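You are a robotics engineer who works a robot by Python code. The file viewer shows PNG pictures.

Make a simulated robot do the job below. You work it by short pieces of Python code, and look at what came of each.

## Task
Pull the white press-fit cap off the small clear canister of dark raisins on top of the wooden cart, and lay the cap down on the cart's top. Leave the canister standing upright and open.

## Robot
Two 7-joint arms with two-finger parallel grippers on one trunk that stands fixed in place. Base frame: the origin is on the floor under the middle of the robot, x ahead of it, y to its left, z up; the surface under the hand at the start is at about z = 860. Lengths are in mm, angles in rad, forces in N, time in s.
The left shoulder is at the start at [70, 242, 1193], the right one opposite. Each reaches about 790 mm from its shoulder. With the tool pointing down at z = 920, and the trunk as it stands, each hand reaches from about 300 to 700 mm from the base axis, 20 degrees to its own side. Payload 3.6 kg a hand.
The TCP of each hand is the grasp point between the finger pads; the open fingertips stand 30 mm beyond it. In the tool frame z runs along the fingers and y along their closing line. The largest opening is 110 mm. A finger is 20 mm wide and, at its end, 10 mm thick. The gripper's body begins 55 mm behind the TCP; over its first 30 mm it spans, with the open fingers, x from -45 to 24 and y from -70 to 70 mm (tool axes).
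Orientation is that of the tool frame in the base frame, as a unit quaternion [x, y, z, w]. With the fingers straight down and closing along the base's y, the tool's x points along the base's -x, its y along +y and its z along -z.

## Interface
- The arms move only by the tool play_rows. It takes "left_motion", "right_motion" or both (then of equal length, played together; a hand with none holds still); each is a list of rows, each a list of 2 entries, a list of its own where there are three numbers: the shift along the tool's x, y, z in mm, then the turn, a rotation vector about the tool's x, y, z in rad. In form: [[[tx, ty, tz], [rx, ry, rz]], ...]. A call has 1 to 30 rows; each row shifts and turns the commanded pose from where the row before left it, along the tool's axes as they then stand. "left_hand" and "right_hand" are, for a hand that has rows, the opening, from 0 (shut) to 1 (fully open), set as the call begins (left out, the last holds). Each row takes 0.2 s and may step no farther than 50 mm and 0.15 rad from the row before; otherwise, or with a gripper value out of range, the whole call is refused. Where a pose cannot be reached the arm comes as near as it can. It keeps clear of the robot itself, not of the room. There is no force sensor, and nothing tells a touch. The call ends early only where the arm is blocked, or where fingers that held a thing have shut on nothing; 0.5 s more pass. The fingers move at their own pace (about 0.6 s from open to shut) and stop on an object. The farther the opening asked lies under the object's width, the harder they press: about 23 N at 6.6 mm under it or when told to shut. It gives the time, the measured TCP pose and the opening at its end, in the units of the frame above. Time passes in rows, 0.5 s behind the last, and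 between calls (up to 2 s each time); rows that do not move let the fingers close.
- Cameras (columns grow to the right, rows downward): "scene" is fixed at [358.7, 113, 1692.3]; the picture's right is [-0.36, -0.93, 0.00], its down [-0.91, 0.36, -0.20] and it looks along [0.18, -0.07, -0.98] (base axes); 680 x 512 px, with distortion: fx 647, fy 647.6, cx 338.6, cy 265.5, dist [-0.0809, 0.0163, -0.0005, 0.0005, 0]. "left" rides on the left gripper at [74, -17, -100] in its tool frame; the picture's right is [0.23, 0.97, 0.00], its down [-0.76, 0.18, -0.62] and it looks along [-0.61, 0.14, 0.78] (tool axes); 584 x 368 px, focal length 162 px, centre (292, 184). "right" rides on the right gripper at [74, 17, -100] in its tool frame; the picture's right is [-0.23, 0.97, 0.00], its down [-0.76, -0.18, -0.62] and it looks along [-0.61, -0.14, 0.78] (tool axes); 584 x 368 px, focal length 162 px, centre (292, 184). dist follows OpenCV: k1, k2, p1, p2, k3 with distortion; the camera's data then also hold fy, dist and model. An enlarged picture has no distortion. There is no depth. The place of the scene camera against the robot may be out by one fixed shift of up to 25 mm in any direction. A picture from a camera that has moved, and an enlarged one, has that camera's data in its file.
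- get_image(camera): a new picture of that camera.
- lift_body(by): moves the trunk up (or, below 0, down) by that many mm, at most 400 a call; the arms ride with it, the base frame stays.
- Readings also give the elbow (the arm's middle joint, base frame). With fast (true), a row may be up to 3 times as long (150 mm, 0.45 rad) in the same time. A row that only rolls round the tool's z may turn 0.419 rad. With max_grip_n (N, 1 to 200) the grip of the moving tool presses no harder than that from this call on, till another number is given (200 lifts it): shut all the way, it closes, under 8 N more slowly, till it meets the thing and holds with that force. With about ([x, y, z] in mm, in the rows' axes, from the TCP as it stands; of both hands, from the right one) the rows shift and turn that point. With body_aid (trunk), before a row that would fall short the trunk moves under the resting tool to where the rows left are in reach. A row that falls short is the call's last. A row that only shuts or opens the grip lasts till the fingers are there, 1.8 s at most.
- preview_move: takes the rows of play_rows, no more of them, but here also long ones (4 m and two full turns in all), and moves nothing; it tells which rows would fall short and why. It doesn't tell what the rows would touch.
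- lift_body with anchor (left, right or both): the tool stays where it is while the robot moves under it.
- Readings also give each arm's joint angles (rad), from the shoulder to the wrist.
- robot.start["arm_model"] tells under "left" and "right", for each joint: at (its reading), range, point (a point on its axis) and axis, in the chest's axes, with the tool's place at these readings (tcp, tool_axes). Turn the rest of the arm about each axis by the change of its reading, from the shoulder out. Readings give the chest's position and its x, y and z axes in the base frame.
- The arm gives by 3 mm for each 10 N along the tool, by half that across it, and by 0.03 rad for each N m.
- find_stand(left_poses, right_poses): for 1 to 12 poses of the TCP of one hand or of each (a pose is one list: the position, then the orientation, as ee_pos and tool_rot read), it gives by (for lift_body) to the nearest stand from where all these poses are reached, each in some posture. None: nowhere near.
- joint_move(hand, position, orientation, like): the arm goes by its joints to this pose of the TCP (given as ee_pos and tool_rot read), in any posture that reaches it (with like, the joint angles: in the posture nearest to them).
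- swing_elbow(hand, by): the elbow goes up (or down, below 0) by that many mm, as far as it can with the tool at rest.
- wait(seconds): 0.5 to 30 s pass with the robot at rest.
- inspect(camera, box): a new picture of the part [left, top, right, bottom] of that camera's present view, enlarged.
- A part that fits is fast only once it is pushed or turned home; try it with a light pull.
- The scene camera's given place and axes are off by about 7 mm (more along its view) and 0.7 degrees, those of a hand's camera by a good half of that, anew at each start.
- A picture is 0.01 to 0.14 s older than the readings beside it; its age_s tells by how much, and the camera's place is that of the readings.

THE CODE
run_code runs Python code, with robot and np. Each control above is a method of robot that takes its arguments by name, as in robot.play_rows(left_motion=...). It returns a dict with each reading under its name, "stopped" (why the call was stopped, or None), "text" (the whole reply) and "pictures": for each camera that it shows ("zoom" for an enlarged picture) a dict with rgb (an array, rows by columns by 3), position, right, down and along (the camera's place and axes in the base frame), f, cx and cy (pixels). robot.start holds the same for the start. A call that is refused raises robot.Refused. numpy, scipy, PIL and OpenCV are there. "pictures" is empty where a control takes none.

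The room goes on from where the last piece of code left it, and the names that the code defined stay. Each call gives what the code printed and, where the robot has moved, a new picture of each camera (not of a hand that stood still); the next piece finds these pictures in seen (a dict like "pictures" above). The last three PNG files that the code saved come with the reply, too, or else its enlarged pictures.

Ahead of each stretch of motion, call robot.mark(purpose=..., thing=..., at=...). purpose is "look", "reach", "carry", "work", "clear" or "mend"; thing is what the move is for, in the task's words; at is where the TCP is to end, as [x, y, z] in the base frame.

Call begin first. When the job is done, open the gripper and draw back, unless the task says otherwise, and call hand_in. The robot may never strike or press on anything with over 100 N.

Request:
begin()

```text
The code runs in /workdir/runs/start0.
t: 0.0
left_ee_pos: [416.3, 228.6, 1205.6]
left_tool_rot: [-0.001, 1.0, 0.0, 0.001]
left_width: 110.1
left_joint angles: [2.36, 0.853, -1.723, 1.88, 2.857, -2.201, 1.822]
left_elbow: [254.6, 458.2, 1328.2]
right_ee_pos: [493.4, -95.0, 1181.9]
right_tool_rot: [0.0, 1.0, 0.001, 0.0]
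right_width: 110.1
right_joint angles: [2.265, 0.386, -1.794, 1.485, -1.712, 1.977, -2.738]
right_elbow: [329.2, -335.1, 1346.3]
trunk travel left (down, up): [-309.0, 454.0]
chest position: [50.2, -0.1, 1195.3]
chest axes: [[0.9901, 0.0, -0.1403], [0.0, 1.0, -0.0001], [0.1403, 0.0001, 0.9901]]
at 0 s; pictures: scene, right, left
```

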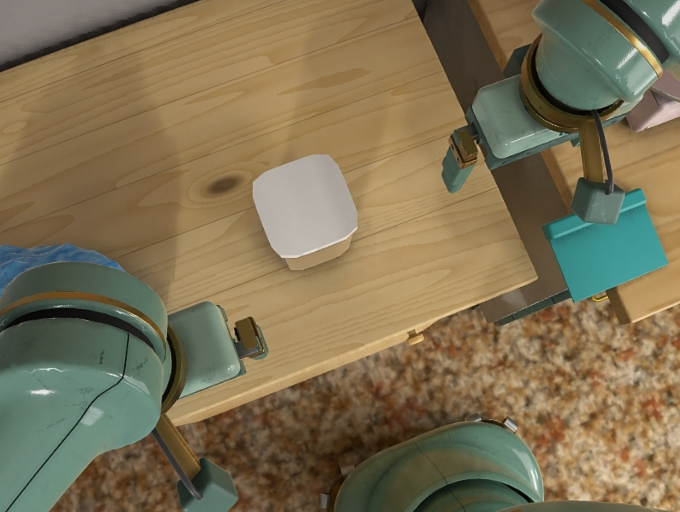

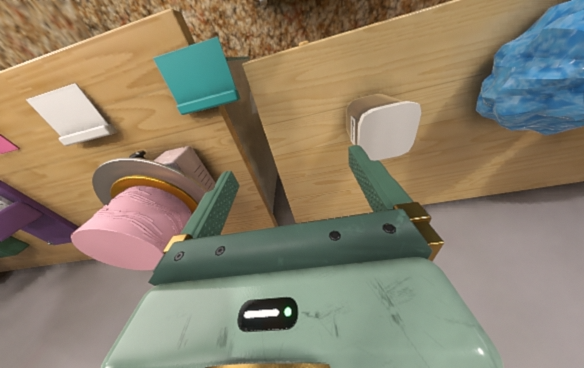

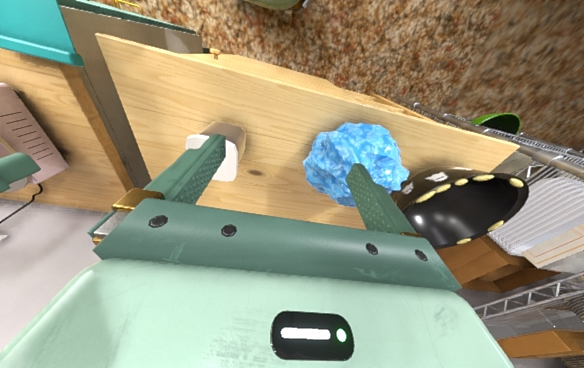

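```python
from PIL import Image
print({k:v for k,v in robot.start.items() if k not in('pictures','text')})
for c,p in robot.start['pictures'].items():
    print(c,{k:v for k,v in p.items() if k!='rgb'})
z1=robot.inspect(camera='scene',box=[230,135,380,285])
z2=robot.inspect(camera='right',box=[330,75,440,175])
z3=robot.inspect(camera='left',box=[165,105,265,195])
for i,z in enumerate([z1,z2,z3]):
    p=z['pictures']['zoom']; print({k:v for k,v in p.items() if k!='rgb'},p['rgb'].shape)
    Image.fromarray(p['rgb']).save(f'z{i}.png')
```

```text
{'stopped': None, 't': 0.0, 'left_ee_pos': [416.3, 228.6, 1205.6], 'left_tool_rot': [-0.001, 1.0, 0.0, 0.001], 'left_width': 110.1, 'left_joint angles': [2.36, 0.853, -1.723, 1.88, 2.857, -2.201, 1.822], 'left_elbow': [254.6, 458.2, 1328.2], 'right_ee_pos': [493.4, -95.0, 1181.9], 'right_tool_rot': [0.0, 1.0, 0.001, 0.0], 'right_width': 110.1, 'right_joint angles': [2.265, 0.386, -1.794, 1.485, -1.712, 1.977, -2.738], 'right_elbow': [329.2, -335.1, 1346.3], 'trunk travel left (down, up)': [-309.0, 454.0], 'chest position': [50.2, -0.1, 1195.3], 'chest axes': [[0.9901, 0.0, -0.1403], [0.0, 1.0, -0.0001], [0.1403, 0.0001, 0.9901]], 'arm_model': {'left': {'at': [2.35986, 0.85277, -1.72299, 1.87972, 2.85763, -2.20138, 1.82282], 'range': [[-1.15192, 2.96706], [-0.40143, 2.56563], [-2.56563, 2.56563], [0.03491, 2.51327], [-2.86234, 2.86234], [-2.86234, 2.86234], [-3.00197, 3.00197]], 'point': [[19.3, 173.6, 0.2], [19.3, 241.6, 0.2], [62.7, 312.1, 43.9], [182.3, 457.6, 158.3], [243.2, 394.6, 198.9], [333.5, 228.4, 249.8], [341.3, 228.4, 195.4]], 'axis': [[0.0, -1.0, -0.0001], [-0.7101, -0.0001, 0.7041], [-0.4632, -0.7531, -0.4672], [0.6215, 0.0998, -0.777], [-0.4611, 0.8485, -0.2597], [-0.9009, 0.2153, 0.3769], [-0.1409, 0.0002, 0.99]],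 'slides': [False, False, False, False, False, False, False], 'tcp': [360.3, 228.4, 61.7], 'tool_axes': [[-0.99, -0.0009, -0.1409], [-0.0009, 1.0, -0.0003], [0.1409, -0.0002, -0.99]]}, 'right': {'at': [2.26526, 0.38502, -1.7935, 1.48528, -1.71287, 1.97763, -2.73772], 'range': [[-1.15192, 2.96706], [-0.40143, 2.56563], [-2.56563, 2.56563], [0.03491, 2.51327], [-2.86234, 2.86234], [-2.86234, 2.86234], [-3.00197, 3.00197]], 'point': [[19.3, -173.8, 0.2], [19.3, -241.8, 0.2], [85.9, -276.9, 55.7], [253.7, -332.6, 187.2], [317.8, -265.7, 214.9], [412.2, -95.6, 237.5], [419.9, -95.6, 183.1]], 'axis': [[0.0, -1.0, -0.0001], [0.6404, 0.0001, -0.7681], [0.7119, -0.3755, 0.5935], [-0.5608, 0.2047, 0.8022], [0.482, 0.8686, 0.1153], [-0.2672, 0.7962, -0.5428], [0.14, 0.0002, -0.9902]], 'slides': [False, False, False, False, False, False, False], 'tcp': [438.8, -95.6, 49.4], 'tool_axes': [[-0.9902, -0.0003, -0.14], [-0.0004, 1.0, 0.0002], [0.14, 0.0002, -0.9902]]}}}
scene {'position': array([ 358.7,  113. , 1692.3]), 'right': array([-0.3637, -0.9315,  0.    ]), 'down': array([-0.913 ,  0.3565, -0.1983]), 'along': array([ 0.1847, -0.0721, -0.9801]), 'f': 647.0, 'cx': 338.6, 'cy': 265.5, 'fy': 647.6, 'dist': array([-0.0809,  0.0163, -0.0005,  0.0005,  0.    ]), 'model': 'radial', 'age_s': 0.021}
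right {'position': array([ 420.3,  -76.7, 1282.1]), 'right': array([2.270e-01, 9.739e-01, 2.000e-04]), 'down': array([ 0.7624, -0.1778,  0.6221]), 'along': array([ 0.606 , -0.1412, -0.7829]), 'f': 162.0, 'cx': 292.0, 'cy': 184.0, 'age_s': 0.043}
left {'position': array([ 343.4,  210.5, 1305.9]), 'right': array([-0.2282,  0.9736, -0.001 ]), 'down': array([0.7615, 0.1791, 0.6228]), 'along': array([ 0.6066,  0.1414, -0.7824]), 'f': 162.0, 'cx': 292.0, 'cy': 184.0, 'age_s': 0.031}
{'position': array([ 358.7,  113. , 1692.3]), 'right': array([-0.3637, -0.9315,  0.    ]), 'down': array([-0.913 ,  0.3565, -0.1983]), 'along': array([ 0.1847, -0.0721, -0.9801]), 'f': 2204.9, 'cx': 455.2, 'cy': 446.5, 'age_s': 0.021} (513, 680, 3)
{'position': array([ 420.3,  -76.7, 1282.1]), 'right': array([2.270e-01, 9.739e-01, 2.000e-04]), 'down': array([ 0.7624, -0.1778,  0.6221]), 'along': array([ 0.606 , -0.1412, -0.7829]), 'f': 596.0, 'cx': -50.2, 'cy': 401.1, 'age_s': 0.043} (368, 584, 3)
{'position': array([ 343.4,  210.5, 1305.9]), 'right': array([-0.2282,  0.9736, -0.001 ]), 'down': array([0.7615, 0.1791, 0.6228]), 'along': array([ 0.6066,  0.1414, -0.7824]), 'f': 662.2, 'cx': 606.8, 'cy': 323.0, 'age_s': 0.031} (368, 584, 3)
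at 0 s; pictures: z0.png, z1.png, z2.png
```

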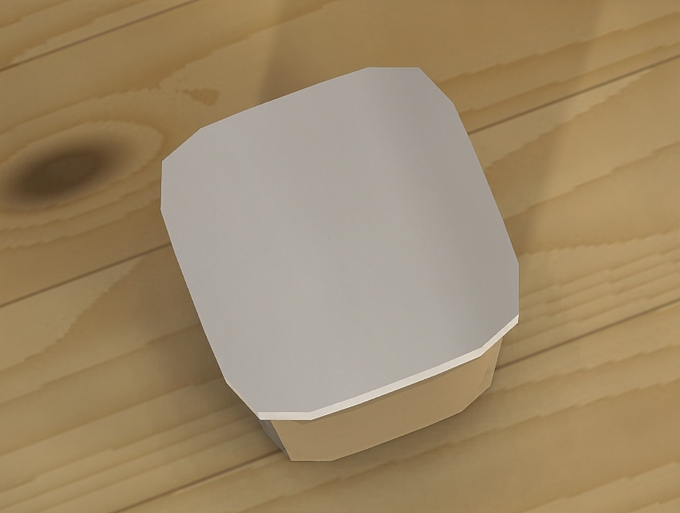

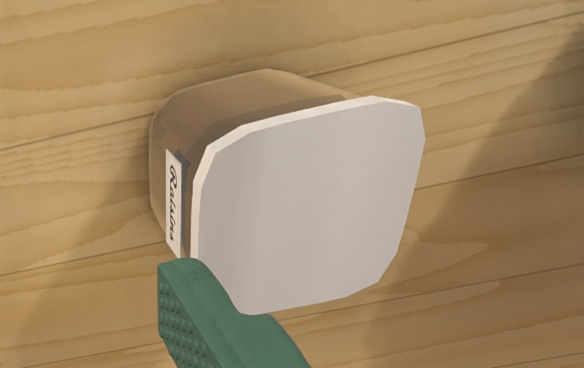

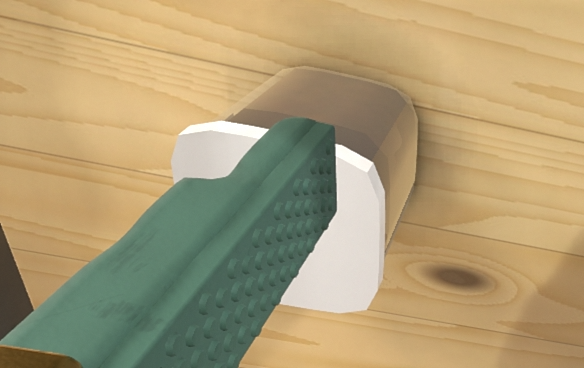

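```python
Z=[z['pictures']['zoom'] for z in (z1,z2,z3)]
def ray(p,u,v):
    if 'dist' in p:
        import cv2
        K=np.array([[p['f'],0,p['cx']],[0,p['fy'],p['cy']],[0,0,1]])
        x,y=cv2.undistortPoints(np.array([[[u,v]]],float),K,np.array(p['dist']))[0,0]
    else:
        x,y=(u-p['cx'])/p['f'],(v-p['cy'])/p['f']
    d=p['along']+x*p['right']+y*p['down']
    return np.array(p['position']),d/np.linalg.norm(d)
def tri(*obs):
    A=np.zeros((3,3));b=np.zeros(3);rs=[ray(*o) for o in obs]
    for o,d in rs:
        M=np.eye(3)-np.outer(d,d);A+=M;b+=M@o
    X=np.linalg.solve(A,b)
    return X.round(1),[round(float(np.linalg.norm(np.cross(X-o,d))),1) for o,d in rs]
def onz(p,u,v,z):
    o,d=ray(p,u,v);return (o+d*(z-o[2])/d[2]).round(1)
def proj(p,X):
    q=np.array(X)-p['position'];x,y=q@p['right']/(q@p['along']),q@p['down']/(q@p['along'])
    if 'dist' in p:
        k1,k2,p1,p2,k3=p['dist'];r=x*x+y*y;s=1+k1*r+k2*r*r
        x,y=x*s+2*p1*x*y+p2*(r+2*x*x),y*s+p1*(r+2*y*y)+2*p2*x*y
    return np.array([p['cx']+p['f']*x,p['cy']+p.get('fy',p['f'])*y])
print('knot',tri((Z[0],68,172),(Z[2],456,277)))
S=robot.start['pictures']
print('cart corner',tri((S['scene'],537,279),(S['right'],243,63),(S['left'],96,34)))
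print('cap', tri((Z[0],258,412),(Z[1],420,107),(Z[2],369,176)))
print('cap', tri((Z[0],305,412),(Z[1],374,103)))
print('cap', tri((Z[0],518,315),(Z[1],217,153),(Z[2],177,136)))
print('cap', tri((Z[0],480,349),(Z[1],251,131),(Z[2],213,130)))
print('cap', tri((Z[0],163,161),(Z[1],379,281),(Z[2],365,311)))
for i,(c,b) in enumerate([('right',[338,85,430,165]),('left',[180,115,255,185]),('scene',[240,195,370,280])]):
    p=robot.inspect(camera=c,box=b)['pictures']['zoom'];Z.append(p)
    Image.fromarray(p['rgb']).resize((p['rgb'].shape[1]*2,p['rgb'].shape[0]*2),Image.LANCZOS).save(f'z{i}.png')
```

```text
knot (array([681.5, 156.7, 843.5]), [2.1, 2.1])
cart corner (array([ 404.8, -181.6,  862.3]), [2.7, 5.5, 3.4])
cap (array([529.9, 120. , 979.2]), [3.6, 3.9, 2.8])
cap (array([525.1, 102.1, 977.3]), [2.7, 2.7])
cap (array([527.6,  27.2, 984.4]), [2.4, 4.2, 2.7])
cap (array([522.1,  43.3, 980.9]), [2.8, 4.3, 3.0])
cap (array([621.6, 119.3, 981.3]), [2.7, 2.3, 2.3])
at 0 s; pictures: z0.png, z1.png, z2.png
```

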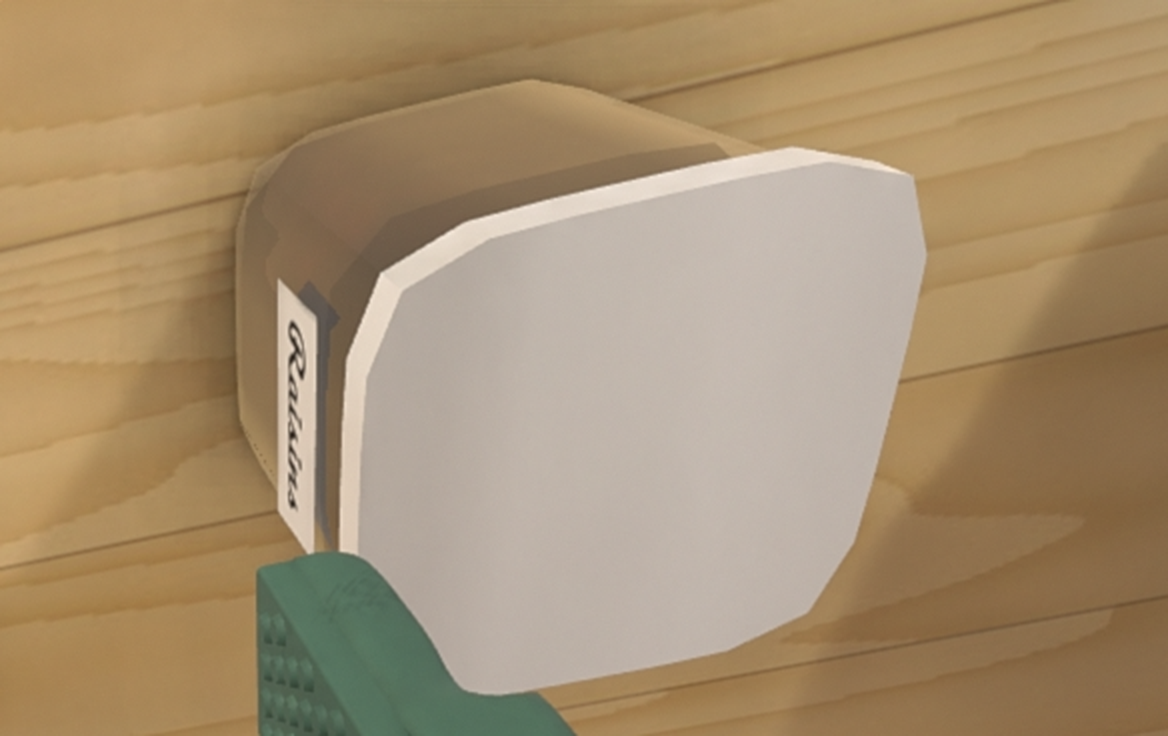

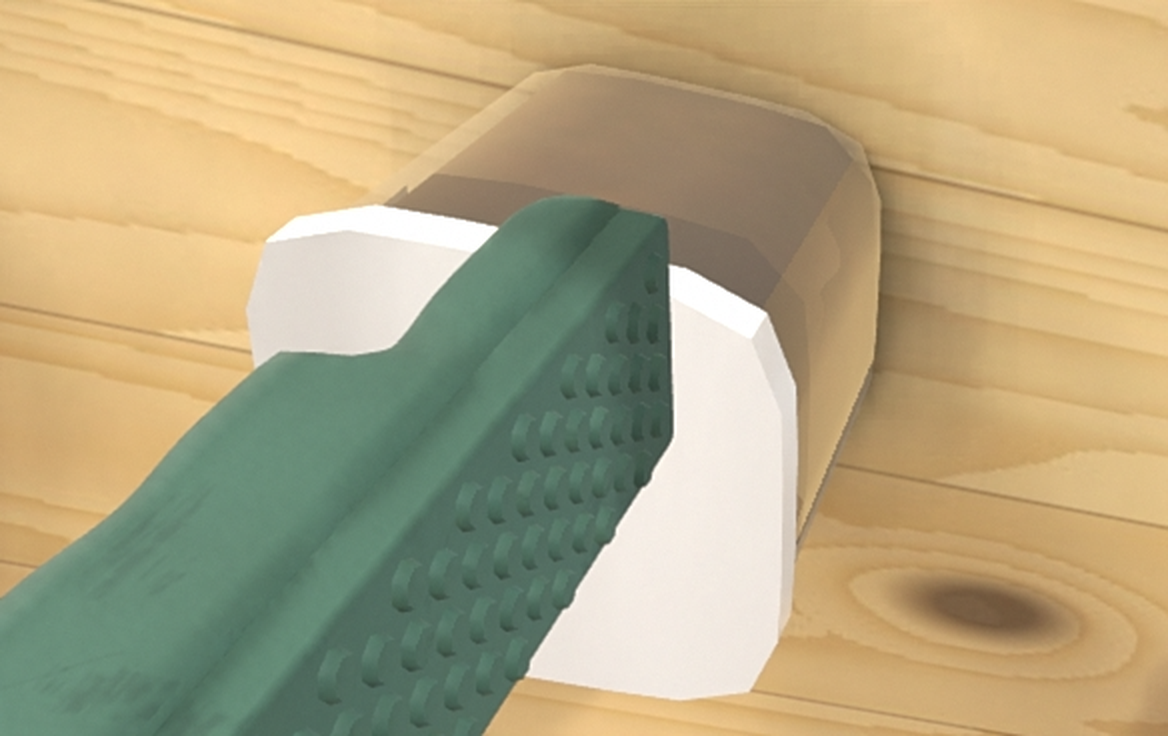

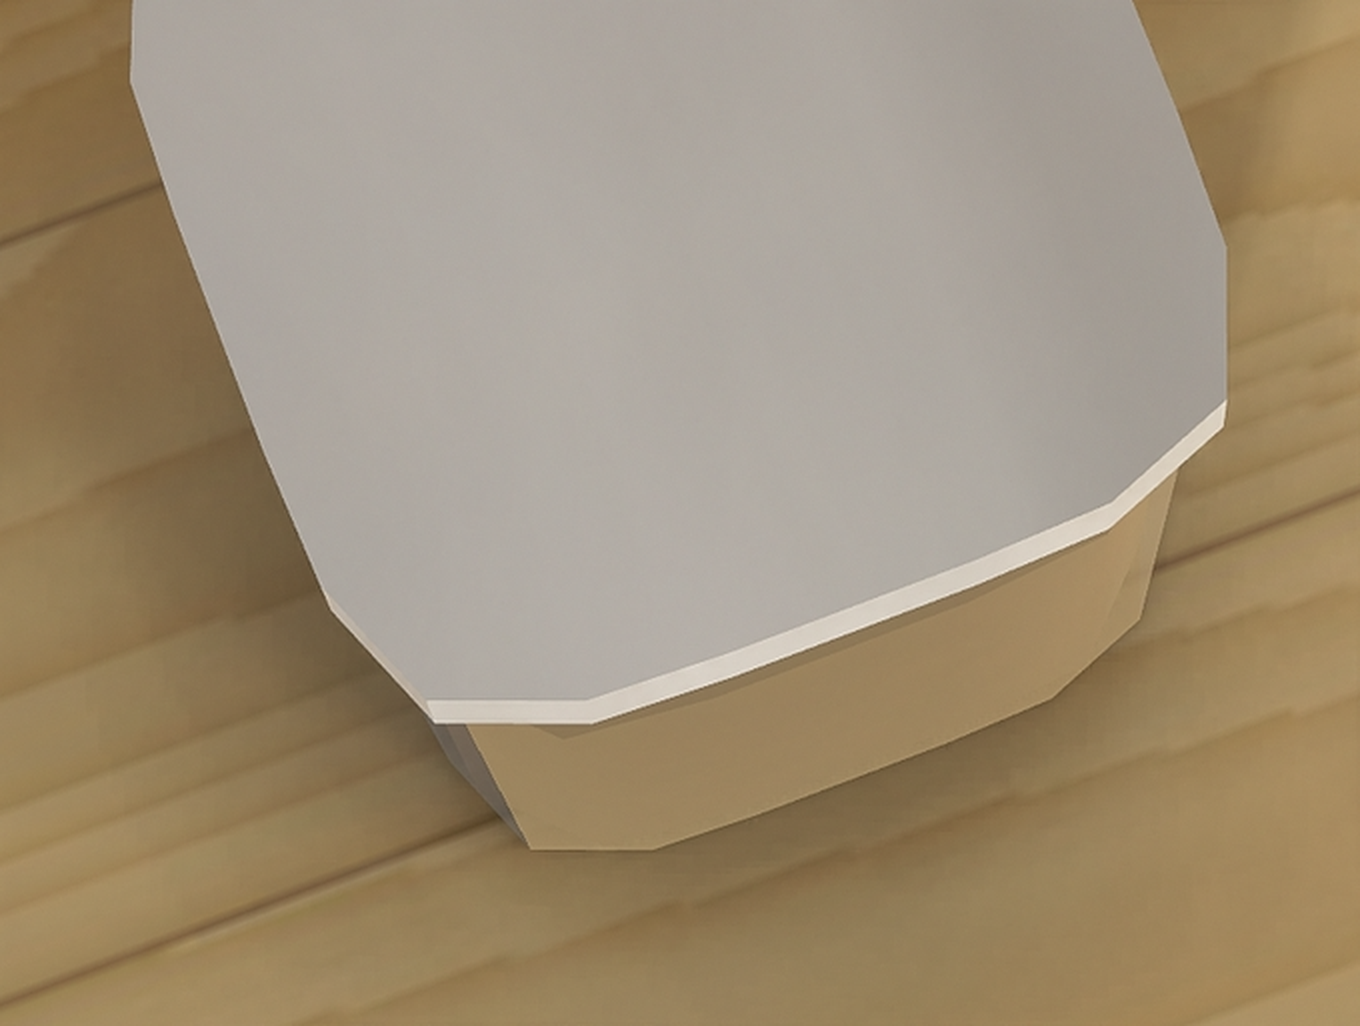

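```python
from scipy.optimize import least_squares
from scipy.spatial.transform import Rotation as Rot
# vertices: named; local u along +x, v along +y
def vert(name,a,b,c):
    return {'nL':(-a,b),'nR':(-a,-b),'cNL':(-c,c),'cNR':(-c,-c),'rN':(-b,-a),'rF':(b,-a),'cFR':(c,-c),'fR':(a,-b),'fL':(a,b),'cFL':(c,c),'lF':(b,a),'lN':(-b,a)}[name]
obs=[]
def add(cam,p,s,lev,d):
    for k,(u,v) in d.items(): obs.append((cam,p,lev,k,(u+0.5)/s-0.5,(v+0.5)/s-0.5))
add(0,Z[0],1,'top',dict(nL=(305,412),nR=(480,349),cNL=(258,412),cNR=(518,315),rN=(519,264),rF=(453,103),cFR=(418,68),fR=(369,68),fL=(203,127),cFL=(163,161),lF=(161,208),lN=(226,381)))
add(1,Z[3],2,'top',dict(nL=(829,162),nR=(490,239),cNL=(914,178),cNR=(402,292),rN=(367,378),lN=(927,255),lF=(853,545),cFL=(808,613),fL=(727,651)))
add(2,Z[4],2,'top',dict(cNR=(266,243),nR=(348,231),rN=(247,308),cNL=(751,338),lN=(781,412),lF=(778,640),cFL=(750,692),fL=(680,699)))
add(1,Z[3],2,'bot',dict(cNR=(381,272),nR=(467,221),nL=(793,147),rN=(347,358)))
add(2,Z[4],2,'bot',dict(cNL=(767,314),lN=(795,386),cNR=(297,217),nR=(378,206)))
add(0,Z[5],2,'top',dict(cNL=(428,701),nL=(587,699),nR=(1112,503),cNR=(1226,400)))
add(0,Z[5],2,'bot',dict(cNL=(435,723),nL=(593,722),nR=(1109,528),cNR=(1223,426)))
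add(0,Z[5],2,'base',dict(cNL=(530,848),nL=(654,849),nR=(1050,700),cNR=(1140,619)))
add(1,Z[3],2,'base',dict(nL=(528,79),cNL=(585,89),nR=(312,132),cNR=(259,167),rN=(238,222),rF=(240,420)))
add(2,Z[4],2,'base',dict(cNR=(535,72),nR=(592,64),nL=(810,112),cNL=(862,145),lN=(880,195),lF=(874,360)))
pts={'knot':[(0,Z[0],68,172),(2,Z[2],456,277)],'corner':[(0,S['scene'],537,279),(1,S['right'],243,63),(2,S['left'],96,34)]}
def corr(p,e):
    # error in camera frame
    q=dict(p);M=np.array([p['right'],p['down'],p['along']]).T
    M2=M@Rot.from_rotvec(e[3:]).as_matrix()
    q['position']=p['position']+M@e[:3];q['right'],q['down'],q['along']=M2.T
    return q
def model(x,lev,k):
    cx,cy,yaw,zt,th,a,b,c,zb,a2,b2,c2=x[:12]
    u,v=vert(k,*((a2,b2,c2) if lev=='base' else (a,b,c)))
    z={'top':zt,'bot':zt-th,'base':zb}[lev]
    return np.array([cx+u*np.cos(yaw)-v*np.sin(yaw),cy+u*np.sin(yaw)+v*np.cos(yaw),z])
def res(x):
    E=x[12:30].reshape(3,6);r=[]
    for cam,p,lev,k,u,v in obs:
        r+=list((proj(corr(p,E[cam]),model(x,lev,k))-[u,v])/(2 if lev=='base' else 1))
    for i,(k,l) in enumerate(pts.items()):
        for cam,p,u,v in l:
            r+=list((proj(corr(p,E[cam]),[x[30+2*i],x[31+2*i],x[8]])-[u,v])/(4 if k=='knot' else 1.5))
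    r+=list(E[0,:3]/12)+list(E[0,3:]/0.008)
    for i in(1,2): r+=list(E[i,:3]/2.5)+list(E[i,3:]/0.005)
    r.append((x[8]-860)/8)
    return np.array(r)
x0=np.r_[575,73,0,980,6,52,30,46,860,46,26,40,np.zeros(18),681,156,405,-181]
sol=least_squares(res,x0);x=sol.x
sd=np.sqrt(np.diag(np.linalg.inv(sol.jac.T@sol.jac)))
np.set_printoptions(suppress=True,precision=3,linewidth=150)
print(x[:12],'\n',sd[:12],'\n',x[12:30].reshape(3,6),x[30:],sol.cost,len(sol.fun));print(sol.fun.round(1))
```

```text
[575.12   77.49    0.001 980.739  12.086  52.59   30.533  46.403 855.792  46.31   26.855  41.002] 
 [2.723 1.958 0.003 3.583 0.312 0.525 0.31  0.463 4.887 0.563 0.373 0.465] 
 [[-9.742 -5.712 -1.753 -0.009  0.004 -0.005]
 [-1.723 -1.506 -5.576 -0.     0.005 -0.005]
 [-0.731  1.566  5.263 -0.004  0.001  0.005]] [ 675.604  161.302  405.433 -181.342] 66.35131957956229 151
[ 4.   0.2  1.  -1.4 -0.5  0.   0.6 -0.9 -0.6  0.8 -0.2 -0.   1.1 -0.2  0.2 -0.4 -2.2  1.9 -0.2  0.3  0.4  1.8 -2.5 -6.1  0.7 -0.  -0.5 -0.  -0.1
 -0.7 -0.  -0.7 -0.2 -0.5  0.1  0.5  0.3 -0.6 -0.1  0.3  0.4  0.2  0.7 -0.4  0.2 -0.5  0.5  0.4 -0.1  0.6 -0.2  0.4 -0.7  0.8 -0.4 -1.2  0.5 -0.5
  0.   0.5 -1.   0.8  0.7  0.3  0.2 -0.4 -0.1 -0.3  0.2 -0.   0.2  0.5 -0.9  0.1 -0.3 -0.4 -1.   0.9 -0.2  0.1  0.3  0.3  0.7 -0.1 -0.7  0.7  0.3
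  0.3 -0.1  0.9  1.1  0.2 -0.  -0.4  0.  -0.5 -0.3  0.4  0.   0.2 -0.3 -0.  -0.  -0.1 -0.6 -0.2 -0.3  1.3  0.  -0.3  0.6 -0.6  0.4 -0.6 -0.5 -0.8
  0.1 -1.1  0.   0.3 -0.8  3.3 -0.1 -0.2 -0.1 -0.5 -0.2 -0.2  0.   0.1 -0.  -0.3 -0.8 -0.5 -0.1 -1.1  0.6 -0.6 -0.7 -0.6 -2.2 -0.1  1.  -1.  -0.3
  0.6  2.1 -0.7  0.3  0.9 -0.5]
at 0 s; pictures: none, as the robot has not moved
```

```python
E0=x[12:30].reshape(3,6).copy();x_fit0=x.copy()
Sc={c:corr(S[c],E0[i]) for i,c in enumerate(['scene','right','left'])}
print('blue (left cam)',[onz(Sc['left'],u,v,z) for u,v,z in[(303,160,880),(320,130,880),(360,122,880),(408,175,880),(345,205,880)]])
print('blue (right cam)',[onz(Sc['right'],u,v,z) for u,v,z in[(477,105,880),(497,48,880),(550,8,880),(520,131,880)]])
print('blue (scene)',[onz(Sc['scene'],u,v,z) for u,v,z in[(122,266,880),(70,244,880),(0,246,880)]])
print('cart',[onz(Sc['scene'],u,v,857) for u,v in[(537,279),(412,0),(170,425),(0,72),(200,0)]])
print('teal',tri((Sc['scene'],544,227),(Sc['right'],237,99)),tri((Sc['scene'],574,301),(Sc['right'],218,37)))
print('pink box',tri((Sc['scene'],637,131),(Sc['right'],190,146)))
print('cake',[onz(Sc['right'],u,v,z) for u,v,z in[(200,200,960),(140,157,960),(165,245,1060),(72,237,1060)]])
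def Rtool(zdir,xdir):
    z=np.array(zdir,float);z/=np.linalg.norm(z);xx=np.array(xdir,float);xx-=z*(xx@z);xx/=np.linalg.norm(xx)
    return Rot.from_matrix(np.array([xx,np.cross(z,xx),z]).T)
cmd={h:(np.array(robot.start[h+'_ee_pos']),Rot.from_quat(robot.start[h+'_tool_rot'])) for h in('left','right')}
def rows_from(start,poses):
    p,R=start;rows=[]
    for q,Q in poses:
        rows.append([R.inv().apply(q-p).tolist(),(R.inv()*Q).as_rotvec().tolist()]);p,R=q,Q
    return rows
def ease(t): return 0.5-0.5*np.cos(np.pi*t)
def path(start,end,n,ctrl=None,rot_end=1.0):
    p0,R0=start;p1,R1=end;p1=np.array(p1,float);rv=(R0.inv()*R1).as_rotvec();out=[]
    P=[p0]+[np.array(c,float) for c in (ctrl or [])]+[p1]
    for i in range(1,n+1):
        s=ease(i/n);Q=list(P)
        while len(Q)>1: Q=[a*(1-s)+b*s for a,b in zip(Q[:-1],Q[1:])]
        out.append((Q[0],R0*Rot.from_rotvec(rv*ease(min(1,i/n/rot_end)))))
    return out
def mx(rows): return max(np.linalg.norm(r[0]) for r in rows),max(np.linalg.norm(r[1]) for r in rows)
t=np.radians(12)
RR=Rtool([0,np.cos(t),-np.sin(t)],[0,0,1]); RL=Rtool([0,0,-1],[0,1,0])
print(robot.find_stand(left_poses=[[575,77,1000,*RL.as_quat()],[575,77,1060,*RL.as_quat()],[490,195,890,*RL.as_quat()]],right_poses=[[575,65,918,*RR.as_quat()],[575,-30,938,*RR.as_quat()]])['text'])
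pr=path(cmd['right'],([575,-30,938],RR),24,ctrl=[[540,-90,1020]])
pl=path(cmd['left'],([575,77,1050],RL),24,ctrl=[[560,110,1170]])
rr=rows_from(cmd['right'],pr+[(np.array([575,65,918.]),RR)]);rl=rows_from(cmd['left'],pl+[(np.array([575,77,1000.]),RL)])
print(mx(rr[:-1]),mx(rl[:-1]))
print(robot.preview_move(right_motion=rr))
print(robot.preview_move(left_motion=rl))
print(robot.preview_move(left_motion=rl,right_motion=rr))
```

```text
blue (left cam) [array([581. , 299.8, 880. ]), array([483.4, 319.4, 880. ]), array([440.7, 412.4, 880. ]), array([558.8, 643.2, 880. ]), array([731.8, 504.4, 880. ])]
blue (right cam) [array([597.3, 319.6, 880. ]), array([491.7, 309.3, 880. ]), array([451.3, 369.4, 880. ]), array([690.3, 455.1, 880. ])]
blue (scene) [array([612.2, 321.2, 880. ]), array([665. , 377.1, 880. ]), array([696.6, 466.4, 880. ])]
cart [array([ 404.9, -181.1,  857. ]), array([ 844.9, -183.4,  857. ]), array([400.8, 332.1, 857. ]), array([955.8, 411.1, 857. ]), array([956.2, 104.7, 857. ])]
teal (array([ 472.2, -239.8,  807. ]), [0.1, 0.1]) (array([ 360.4, -202.8,  887.9]), [0.2, 0.2])
pink box (array([ 541.5, -389.2,  878.2]), [1.0, 1.0])
cake [array([ 666.8, -396.4,  960. ]), array([ 515.6, -452.5,  960. ]), array([ 711.8, -474.1, 1060. ]), array([ 632. , -666.9, 1060. ])]
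by: -200.0
(np.float64(17.834146822746987), np.float64(0.1290209808838872)) (np.float64(18.43177776400104), np.float64(0.10264562292617227))
{'stopped': None, 'text': 'every row is in reach', 'every row is in reach': '', 'pictures': {}}
{'stopped': None, 'text': 'every row is in reach', 'every row is in reach': '', 'pictures': {}}
{'stopped': None, 'text': 'every row is in reach', 'every row is in reach': '', 'pictures': {}}
at 0 s; pictures: scene
```

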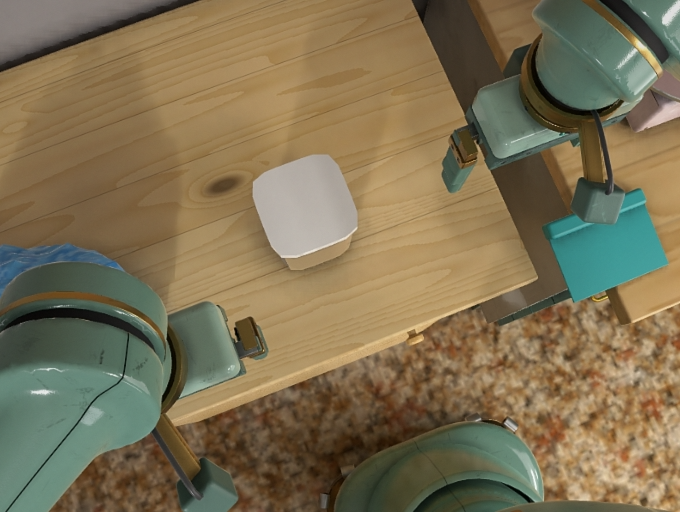

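```python
for h,P,R in [('left',[575,77,1000],RL),('left',[575,77,1060],RL),('left',[490,195,890],RL),('left',[560,205,890],RL),('right',[575,65,918],RR),('right',[575,-30,938],RR)]:
    print(h,P,robot.find_stand(**{h+'_poses':[[*P,*R.as_quat()]]})['text'])
for tgt in ([490,195],[560,205]):
    rl=rows_from(cmd['left'],pl+[(np.array(q,float),RL) for q in([575,77,1000],[575,77,1050],[*tgt,1040],[*tgt,950],[*tgt,888])])
    print(robot.preview_move(left_motion=rl)['text'])
AM=robot.start['arm_model'];CP=np.array(robot.start['chest position']);CA=np.array(robot.start['chest axes']).T
def fk(h,q):
    m=AM[h];R=np.eye(3);t=np.zeros(3);P=[]
    for i in range(7):
        p=np.array(m['point'][i]);P.append(R@p+t)
        a=np.array(m['axis'][i]);Ri=Rot.from_rotvec(a/np.linalg.norm(a)*(q[i]-m['at'][i])).as_matrix()
        t=R@(p-Ri@p)+t;R=R@Ri
    return CP+CA@(R@np.array(m['tcp'])+t),Rot.from_matrix(CA@R@np.array(m['tool_axes']).T),np.array([CP+CA@p for p in P])
def follow(h,q,poses):
    lo,hi=np.array(AM[h]['range']).T;out=[]
    for P,R in poses:
        def f(qq):
            p,r,_=fk(h,qq);return np.r_[p-P,300*(R.inv()*r).as_rotvec(),3*(qq-q)]
        s=least_squares(f,np.clip(q,lo+1e-4,hi-1e-4),bounds=(lo,hi));q=s.x;out.append((q,np.linalg.norm(s.fun[:6])))
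    return out
for h,ps in(('right',pr+[(np.array([575,65,918.]),RR)]),('left',pl+[(np.array(q,float),RL) for q in([575,77,1000],[575,77,1050],[490,195,1040],[490,195,888])])):
    for q,e in follow(h,np.array(AM[h]['at']),ps)[::3]:
        J=fk(h,q)[2];print(h,q.round(2),round(e,1),J[3].round(),J[5].round())
```

```text
left [575, 77, 1000] by: -200.0
left [575, 77, 1060] by: -100.0
left [490, 195, 890] by: 0.0
left [560, 205, 890] by: -100.0
right [575, 65, 918] by: -200.0
right [575, -30, 938] by: -100.0
every row is in reach
every row is in reach
right [ 2.26  0.38 -1.79  1.48 -1.71  1.97 -2.74] 0.0 [ 329. -332. 1343.] [ 495.  -96. 1370.]
right [ 2.18  0.4  -1.77  1.45 -1.68  1.94 -2.67] 0.0 [ 338. -338. 1323.] [ 512. -108. 1350.]
right [ 2.03  0.44 -1.72  1.38 -1.6   1.86 -2.55] 0.0 [ 350. -348. 1282.] [ 544. -134. 1304.]
right [ 1.83  0.47 -1.64  1.29 -1.47  1.74 -2.39] 0.0 [ 358. -358. 1226.] [ 577. -169. 1235.]
right [ 1.62  0.49 -1.53  1.19 -1.31  1.58 -2.25] 0.0 [ 357. -363. 1166.] [ 596. -200. 1154.]
right [ 1.41  0.48 -1.42  1.11 -1.14  1.41 -2.12] 0.0 [ 348. -361. 1112.] [ 597. -218. 1076.]
right [ 1.26  0.46 -1.32  1.06 -1.01  1.26 -2.03] 0.0 [ 336. -354. 1072.] [ 587. -221. 1016.]
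right [ 1.17  0.43 -1.26  1.04 -0.93  1.17 -1.98] 0.0 [ 327. -347. 1049.] [ 577. -217.  984.]
right [ 1.15  0.18 -1.26  0.85 -0.92  1.05 -1.97] 0.0 [ 338. -269. 1035.] [ 575. -121.  958.]
left [ 2.35  0.85 -1.72  1.87  2.85 -2.2   1.82] 0.0 [ 254.  457. 1326.] [ 417.  228. 1395.]
left [ 2.29  0.79 -1.68  1.81  2.82 -2.2   1.72] 0.0 [ 272.  443. 1322.] [ 435.  213. 1390.]
left [ 2.18  0.68 -1.61  1.69  2.75 -2.22  1.53] 0.0 [ 304.  414. 1309.] [ 467.  185. 1378.]
left [ 2.04  0.54 -1.52  1.53  2.66 -2.26  1.26] 0.0 [ 337.  377. 1285.] [ 505.  152. 1358.]
left [ 1.9   0.41 -1.42  1.37  2.54 -2.3   0.95] 0.0 [ 361.  339. 1252.] [ 537.  122. 1328.]
left [ 1.77  0.3  -1.32  1.25  2.4  -2.34  0.64] 0.0 [ 375.  308. 1217.] [ 559.   99. 1295.]
left [ 1.67  0.24 -1.24  1.19  2.28 -2.35  0.39] 0.0 [ 379.  288. 1189.] [ 570.   85. 1264.]
left [ 1.61  0.21 -1.2   1.16  2.2  -2.35  0.23] 0.0 [ 380.  279. 1171.] [ 574.   78. 1244.]
left [ 1.49  0.21 -1.17  1.18  2.04 -2.26  0.13] 0.0 [ 375.  279. 1134.] [ 575.   77. 1190.]
left [ 1.18  0.67 -1.21  1.71  1.84 -2.01  0.05] 0.0 [ 301.  414. 1070.] [ 490.  195. 1078.]
at 0 s; pictures: scene
```

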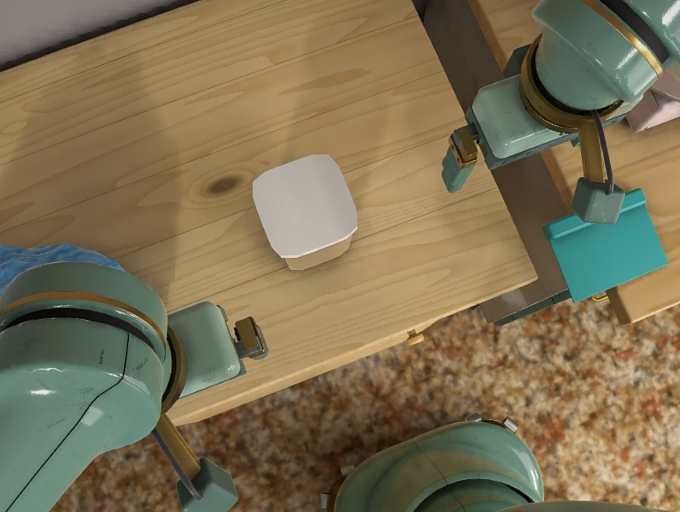

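```python
def go(left=None,right=None,**kw):
    a={}
    if left: a['left_motion']=rows_from(cmd['left'],left)
    if right: a['right_motion']=rows_from(cmd['right'],right)
    r=robot.play_rows(**a,**kw)
    if left: cmd['left']=left[-1]
    if right: cmd['right']=right[-1]
    print(r['text'])
    for h in('left','right'):
        print(h,'err',np.array(r[h+'_ee_pos'])-cmd[h][0],(Rot.from_quat(r[h+'_tool_rot'])*cmd[h][1].inv()).as_rotvec())
    return r
pr=path(cmd['right'],([575,-25,937],RR),22,ctrl=[[545,-85,1010]])
pl=path(cmd['left'],([575,77.5,1040],RL),22,ctrl=[[565,95,1170]])
print(mx(rows_from(cmd['right'],pr)))
robot.mark(purpose='reach',thing='canister of raisins and its white cap',at=[575,-25,937])
r1=go(pl,pr)
```

```text
(np.float64(19.917903902568145), np.float64(0.14067368178024792))
t: 5.6
left_ee_pos: [574.7, 76.5, 1039.5]
left_tool_rot: [0.707, 0.707, -0.002, -0.001]
left_width: 110.1
left_joint angles: [1.58, 0.211, -1.197, 1.176, 2.173, -2.321, 0.192]
left_elbow: [381.1, 284.3, 1164.6]
right_ee_pos: [573.4, -26.7, 937.2]
right_tool_rot: [0.551, 0.55, 0.442, -0.445]
right_width: 110.1
right_joint angles: [1.141, 0.428, -1.222, 1.059, -0.942, 1.134, -1.939]
right_elbow: [325.5, -345.1, 1043.0]
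left joints allow a turn about the tool's z of: [3.491, -3.491]
right joints allow a turn about the tool's z of: [5.585, -1.047]
trunk travel left (down, up): [-309.0, 454.0]
chest position: [50.4, -0.2, 1195.1]
chest axes: [[0.9901, 0.0, -0.1406], [0.0, 1.0, 0.0], [0.1406, 0.0, 0.9901]]
left err [-0.3 -1.  -0.5] [-0.001  0.004  0.   ]
right err [-1.6 -1.7  0.2] [-0.005  0.004  0.002]
at 6 s; pictures: scene, right, left
```

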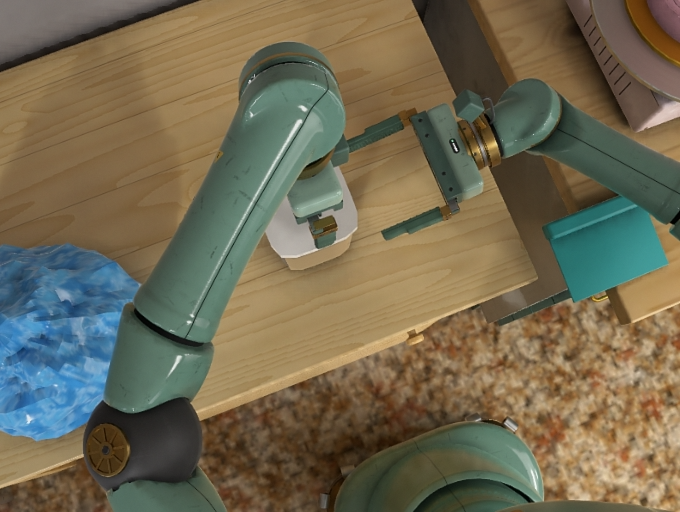

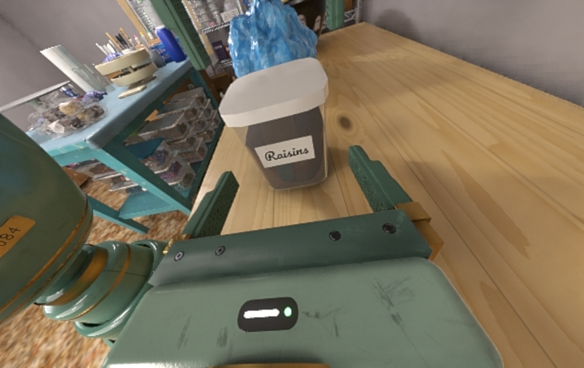

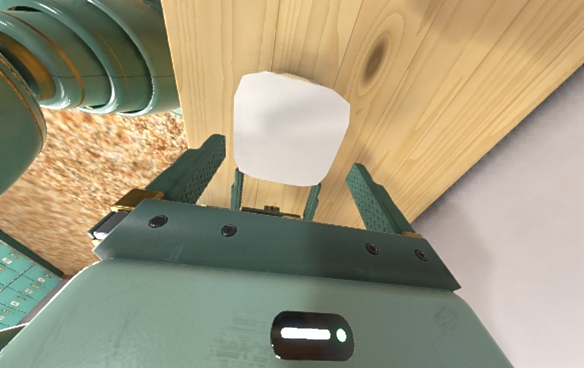

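```python
S1=dict(seen)
def zoom(c,b,name,s=2):
    p=robot.inspect(camera=c,box=b)['pictures']['zoom']
    Image.fromarray(p['rgb']).resize((p['rgb'].shape[1]*s,p['rgb'].shape[0]*s),Image.LANCZOS).save(name);return p
A1=zoom('right',[190,50,400,200],'a.png');A2=zoom('left',[195,62,385,195],'b.png');A3=zoom('scene',[255,100,465,280],'c.png')
```

```text
at 6 s; pictures: a.png, b.png, c.png
```

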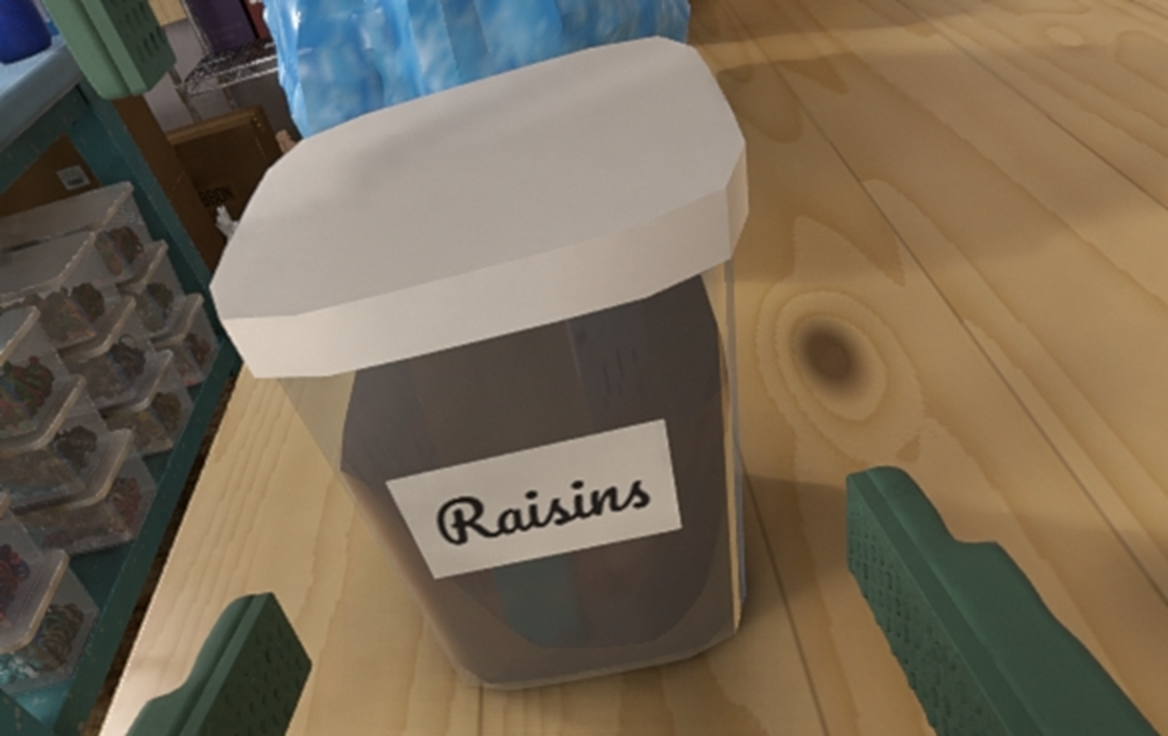

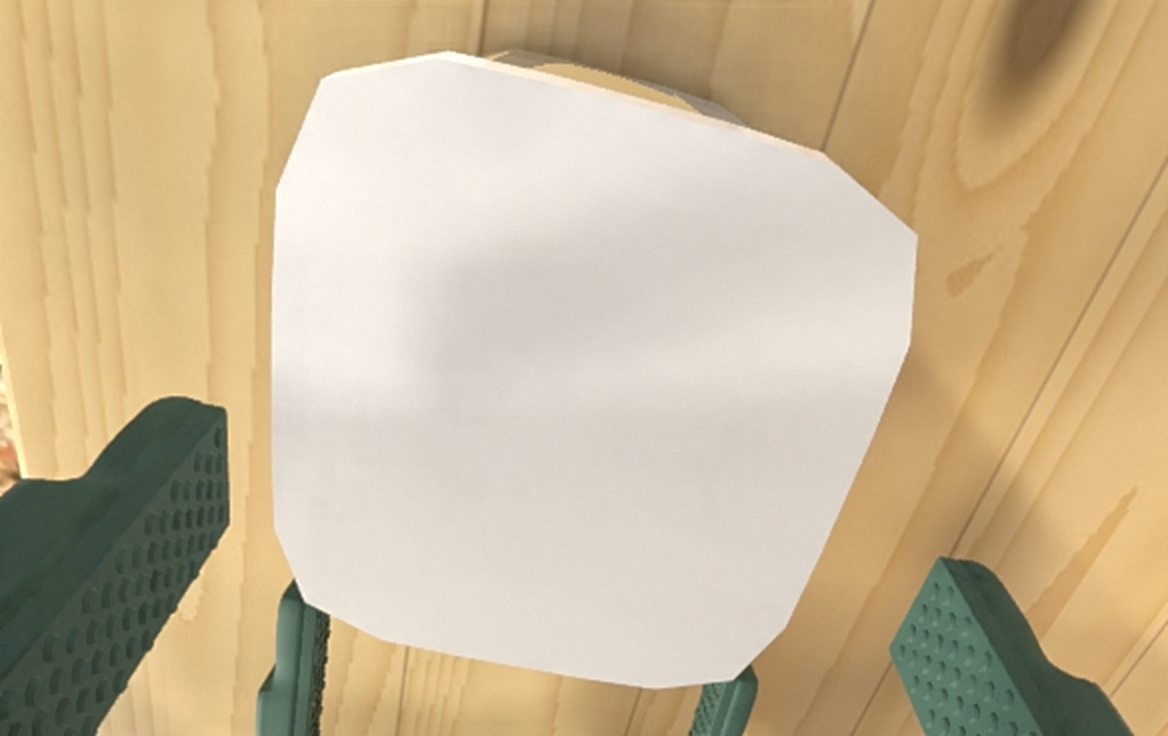

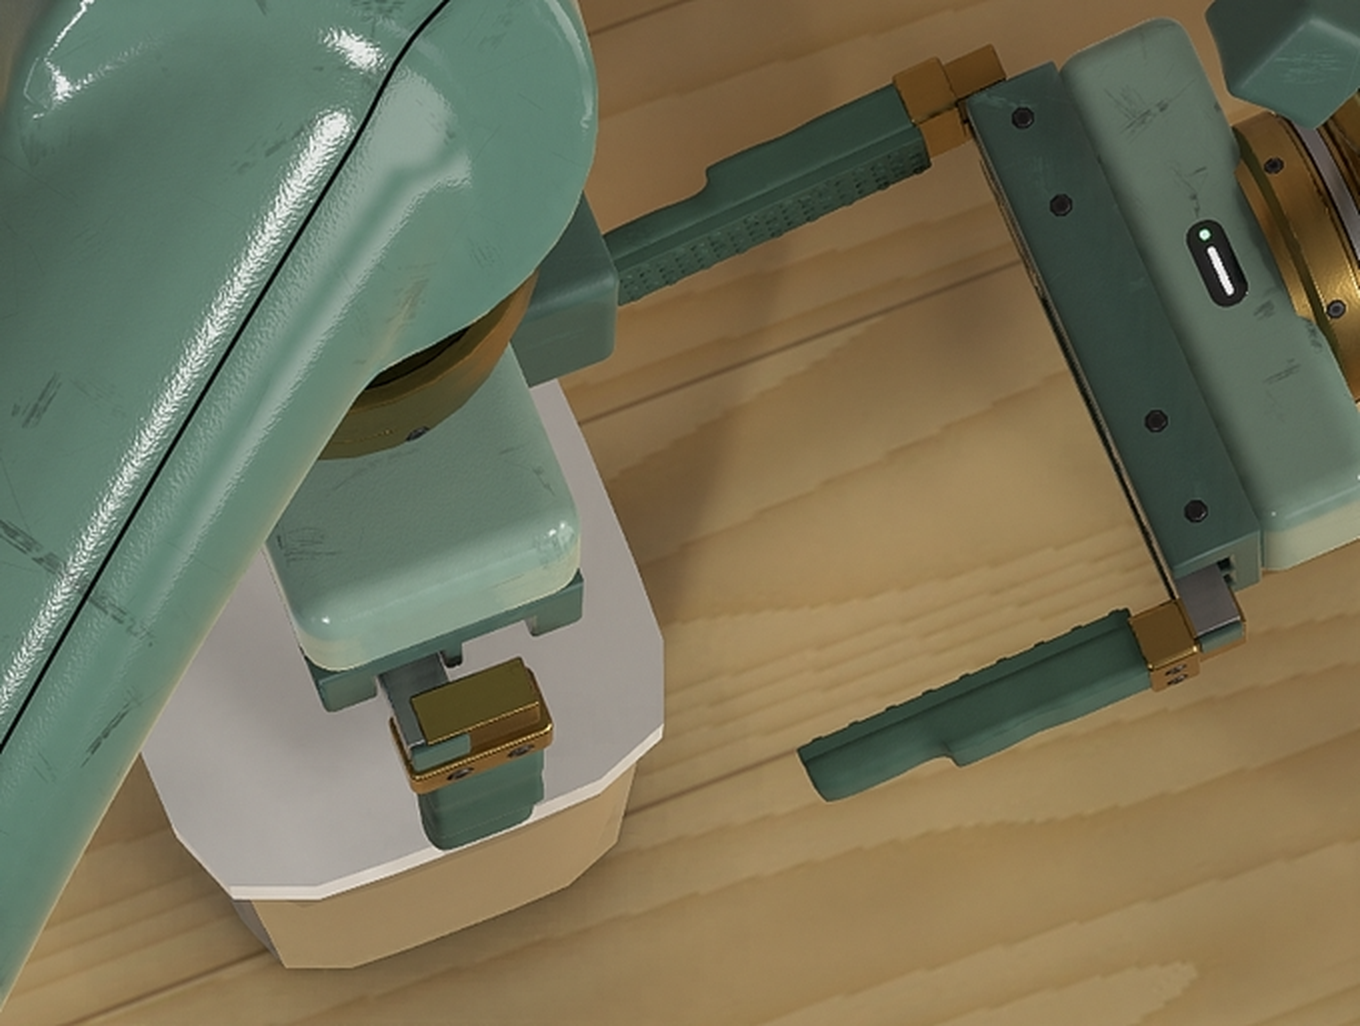

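```python
obs=[o for o in obs if not(o[0]==0 and o[1] is Z[0] and o[3] in('lN','nL'))]
add(1,A1,2,'top',dict(cNR=(223,318),rN=(300,315),cFR=(727,187),fR=(745,143),fL=(694,49),cFL=(657,37),nR=(209,285),nL=(268,171),cNL=(303,140)))
add(1,A1,2,'bot',dict(cNR=(255,377),rN=(325,376),rF=(657,295),cFR=(728,260),fR=(748,210)))
add(1,A1,2,'base',dict(cFR=(737,633),rF=(686,660),rN=(510,688),cNR=(465,683)))
add(2,A2,2,'top',dict(cNL=(322,80),lN=(441,57),lF=(823,155),cFL=(917,238),fL=(909,346),fR=(784,630),cFR=(733,680),rF=(657,688),rN=(385,640),cNR=(305,602),nR=(275,528),nL=(277,188)))
pts['knot'].append((1,A1,827/2,357/2))
fing=[(2,A2,'left',1,-1,226,408),(2,A2,'left',-1,-1,229,523),(2,A2,'left',1,1,941,558),(2,A2,'left',-1,1,891,650),
(1,A1,'right',1,-1,272,593),(1,A1,'right',-1,-1,312,664),(1,A1,'right',1,1,848,476),(1,A1,'right',-1,1,848,568),(0,A3,'right',1,-1,797,748)]
def res2(x):
    r=list(res(x));E=x[12:30].reshape(3,6)
    for cam,p,h,sx,sy,u,v in fing:
        X=np.array(r1[h+'_ee_pos'])+Rot.from_quat(r1[h+'_tool_rot']).apply([sx*x[34],sy*x[35],x[36]])
        r+=list((proj(corr(p,E[cam]),X)-[u/2-.25,v/2-.25])/1.0)
    r+=[(x[34]-9)/2,(x[35]-55.3)/0.5,(x[36]-30)/1]
    return np.array(r)
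sol=least_squares(res2,np.r_[x_fit0,9,55,30],loss='soft_l1');x=sol.x
sd=np.sqrt(np.diag(np.linalg.inv(sol.jac.T@sol.jac)))
print(x[:12],'\n',sd[:12],'\n',x[12:30].reshape(3,6),x[30:],sol.cost,len(sol.fun));print(sol.fun.round(1))
E=x[12:30].reshape(3,6).copy()
c1=corr(A1,E[1])
def ony(p,u,v,y):
    o,d=ray(p,u,v);return (o+d*(y-o[1])/d[1]).round(1)
print('body edges',[ony(c1,u/2,v/2,x[1]-41) for u,v in[(279,380),(342,470),(440,635),(733,265),(737,480)]])
print('label',[ony(c1,u/2,v/2,x[1]-48) for u,v in[(386,482),(664,420),(681,528),(434,578)]])
```

```text
[569.761  79.854   0.001 981.222  11.797  51.868  29.897  45.689 859.09   45.894  26.491  40.479] 
 [0.169 0.266 0.002 0.292 0.203 0.112 0.089 0.101 0.782 0.343 0.286 0.237] 
 [[-11.173  -0.283   7.994  -0.008   0.005  -0.005]
 [  2.359  -7.269  -6.094  -0.001   0.003  -0.004]
 [ -0.604  -0.082   8.187   0.002   0.002   0.006]] [ 667.884  162.487  402.219 -174.951    9.567   55.8     30.602] 61.93404966735064 230
[ 0.7 -1.3 -0.5 -0.4  0.6 -1.2 -0.5  0.   0.2  0.1  1.1 -0.4 -0.3 -0.7 -1.8  1.2 -0.1  0.   0.4  2.  -0.3 -0.  -0.2 -0.1 -0.7 -0.7 -0.  -0.4 -0.3
  0.  -0.2  0.7  0.6 -1.6 -0.1 -0.3  0.1 -0.2  0.8 -0.8  0.7 -1.1  0.3  0.5  0.   0.1  0.1  0.4 -0.5  0.7 -0.5 -0.8 -0.1 -0.   0.2  0.8 -0.6  0.8
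 -0.   0.4  0.3  0.3 -0.  -0.5  0.4  0.2  0.1  0.4 -0.5 -0.2 -0.3 -0.9 -0.1  0.5 -0.8  0.2  0.3 -0.1  0.7 -0.7  0.1  0.2 -0.2  0.4 -0.1  0.4  0.7
  0.1 -0.2 -0.1  0.1 -0.4 -0.2  0.2  0.6  0.   0.4 -0.1  0.4 -0.2 -0.3  0.  -0.1  1.5  0.3 -0.   0.2  0.2  0.1 -0.  -0.7 -0.2 -0.  -0.3  0.1  1.1
 -0.8  4.4 -1.1  0.6 -2.2  0.1 -0.7 -0.1  0.1 -0.3  0.5 -1.2  1.2 -0.8  0.8  0.6  0.8 -0.8  0.4 -0.3 -0.1 -0.3  0.7 -0.4 -5.5  0.8  1.3 -1.   0.4
  0.9 -0.3  0.9  1.  -0.   0.2  1.   0.3  0.6 -0.  -0.6 -1.5  0.2  7.1  5.3 -0.2 -1.4  0.1 -1.1  0.1 -1.4 -0.5 -0.1 -1.2  0.3 -2.3 -0.4 -0.1 -0.3
 -0.4  0.3 -0.2  0.6 -0.2  0.2 -0.1 -0.2  0.4  0.5 -0.1 -0.   0.2  0.2 -0.1 -0.2 -0.9 -0.   0.7 -1.   0.7 -0.6  0.9 -2.9 -2.4 -0.2  0.5 -0.8 -0.2
 -0.   3.3  0.5  0.5  1.2 -0.1  0.7  0.5  0.7  0.6  0.3  0.   0.2  0.3 -0.1  0.   0.2  1.  -0.5  0.1  0.1 -1.3  0.1  2.4  0.3  1.   0.6]
body edges [array([525.9,  38.9, 965.1]), array([528.4,  38.9, 941.6]), array([530. ,  38.9, 883.3]), array([616.6,  38.9, 965.6]), array([614.2,  38.9, 915.8])]
label [array([539.2,  31.9, 941. ]), array([599.6,  31.9, 941. ]), array([599.6,  31.9, 911. ]), array([539. ,  31.9, 911. ])]
at 6 s; pictures: none, as the robot has not moved
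```

```python
x_fit1=x.copy()
pr=path(cmd['right'],([570.8,68,917.5],RR),11,ctrl=[[570.5,-5,933],[570.8,25,926.5]])
pl=path(cmd['left'],([570,80.5,1020],RL),11)
robot.mark(purpose='reach',thing='canister of raisins',at=[570.8,68,917.5])
r2=go(pl,pr)
```

```text
t: 8.2
left_ee_pos: [569.4, 79.5, 1020.6]
left_tool_rot: [0.707, 0.707, -0.002, -0.001]
left_width: 110.1
left_joint angles: [1.534, 0.234, -1.199, 1.223, 2.128, -2.288, 0.185]
left_elbow: [378.3, 290.9, 1150.9]
right_ee_pos: [569.1, 66.8, 917.7]
right_tool_rot: [0.552, 0.549, 0.443, -0.446]
right_width: 110.1
right_joint angles: [1.127, 0.194, -1.234, 0.913, -0.965, 1.023, -1.916]
right_elbow: [335.8, -277.7, 1027.2]
left joints allow a turn about the tool's z of: [3.491, -3.491]
right joints allow a turn about the tool's z of: [5.585, -1.047]
trunk travel left (down, up): [-309.0, 454.0]
chest position: [50.3, -0.2, 1195.1]
chest axes: [[0.9901, 0.0, -0.1406], [0.0, 1.0, 0.0], [0.1406, 0.0, 0.9901]]
left err [-0.6 -1.   0.6] [-0.001  0.004 -0.   ]
right err [-1.7 -1.2  0.2] [-0.003  0.006 -0.001]
at 8 s; pictures: scene, right, left
```

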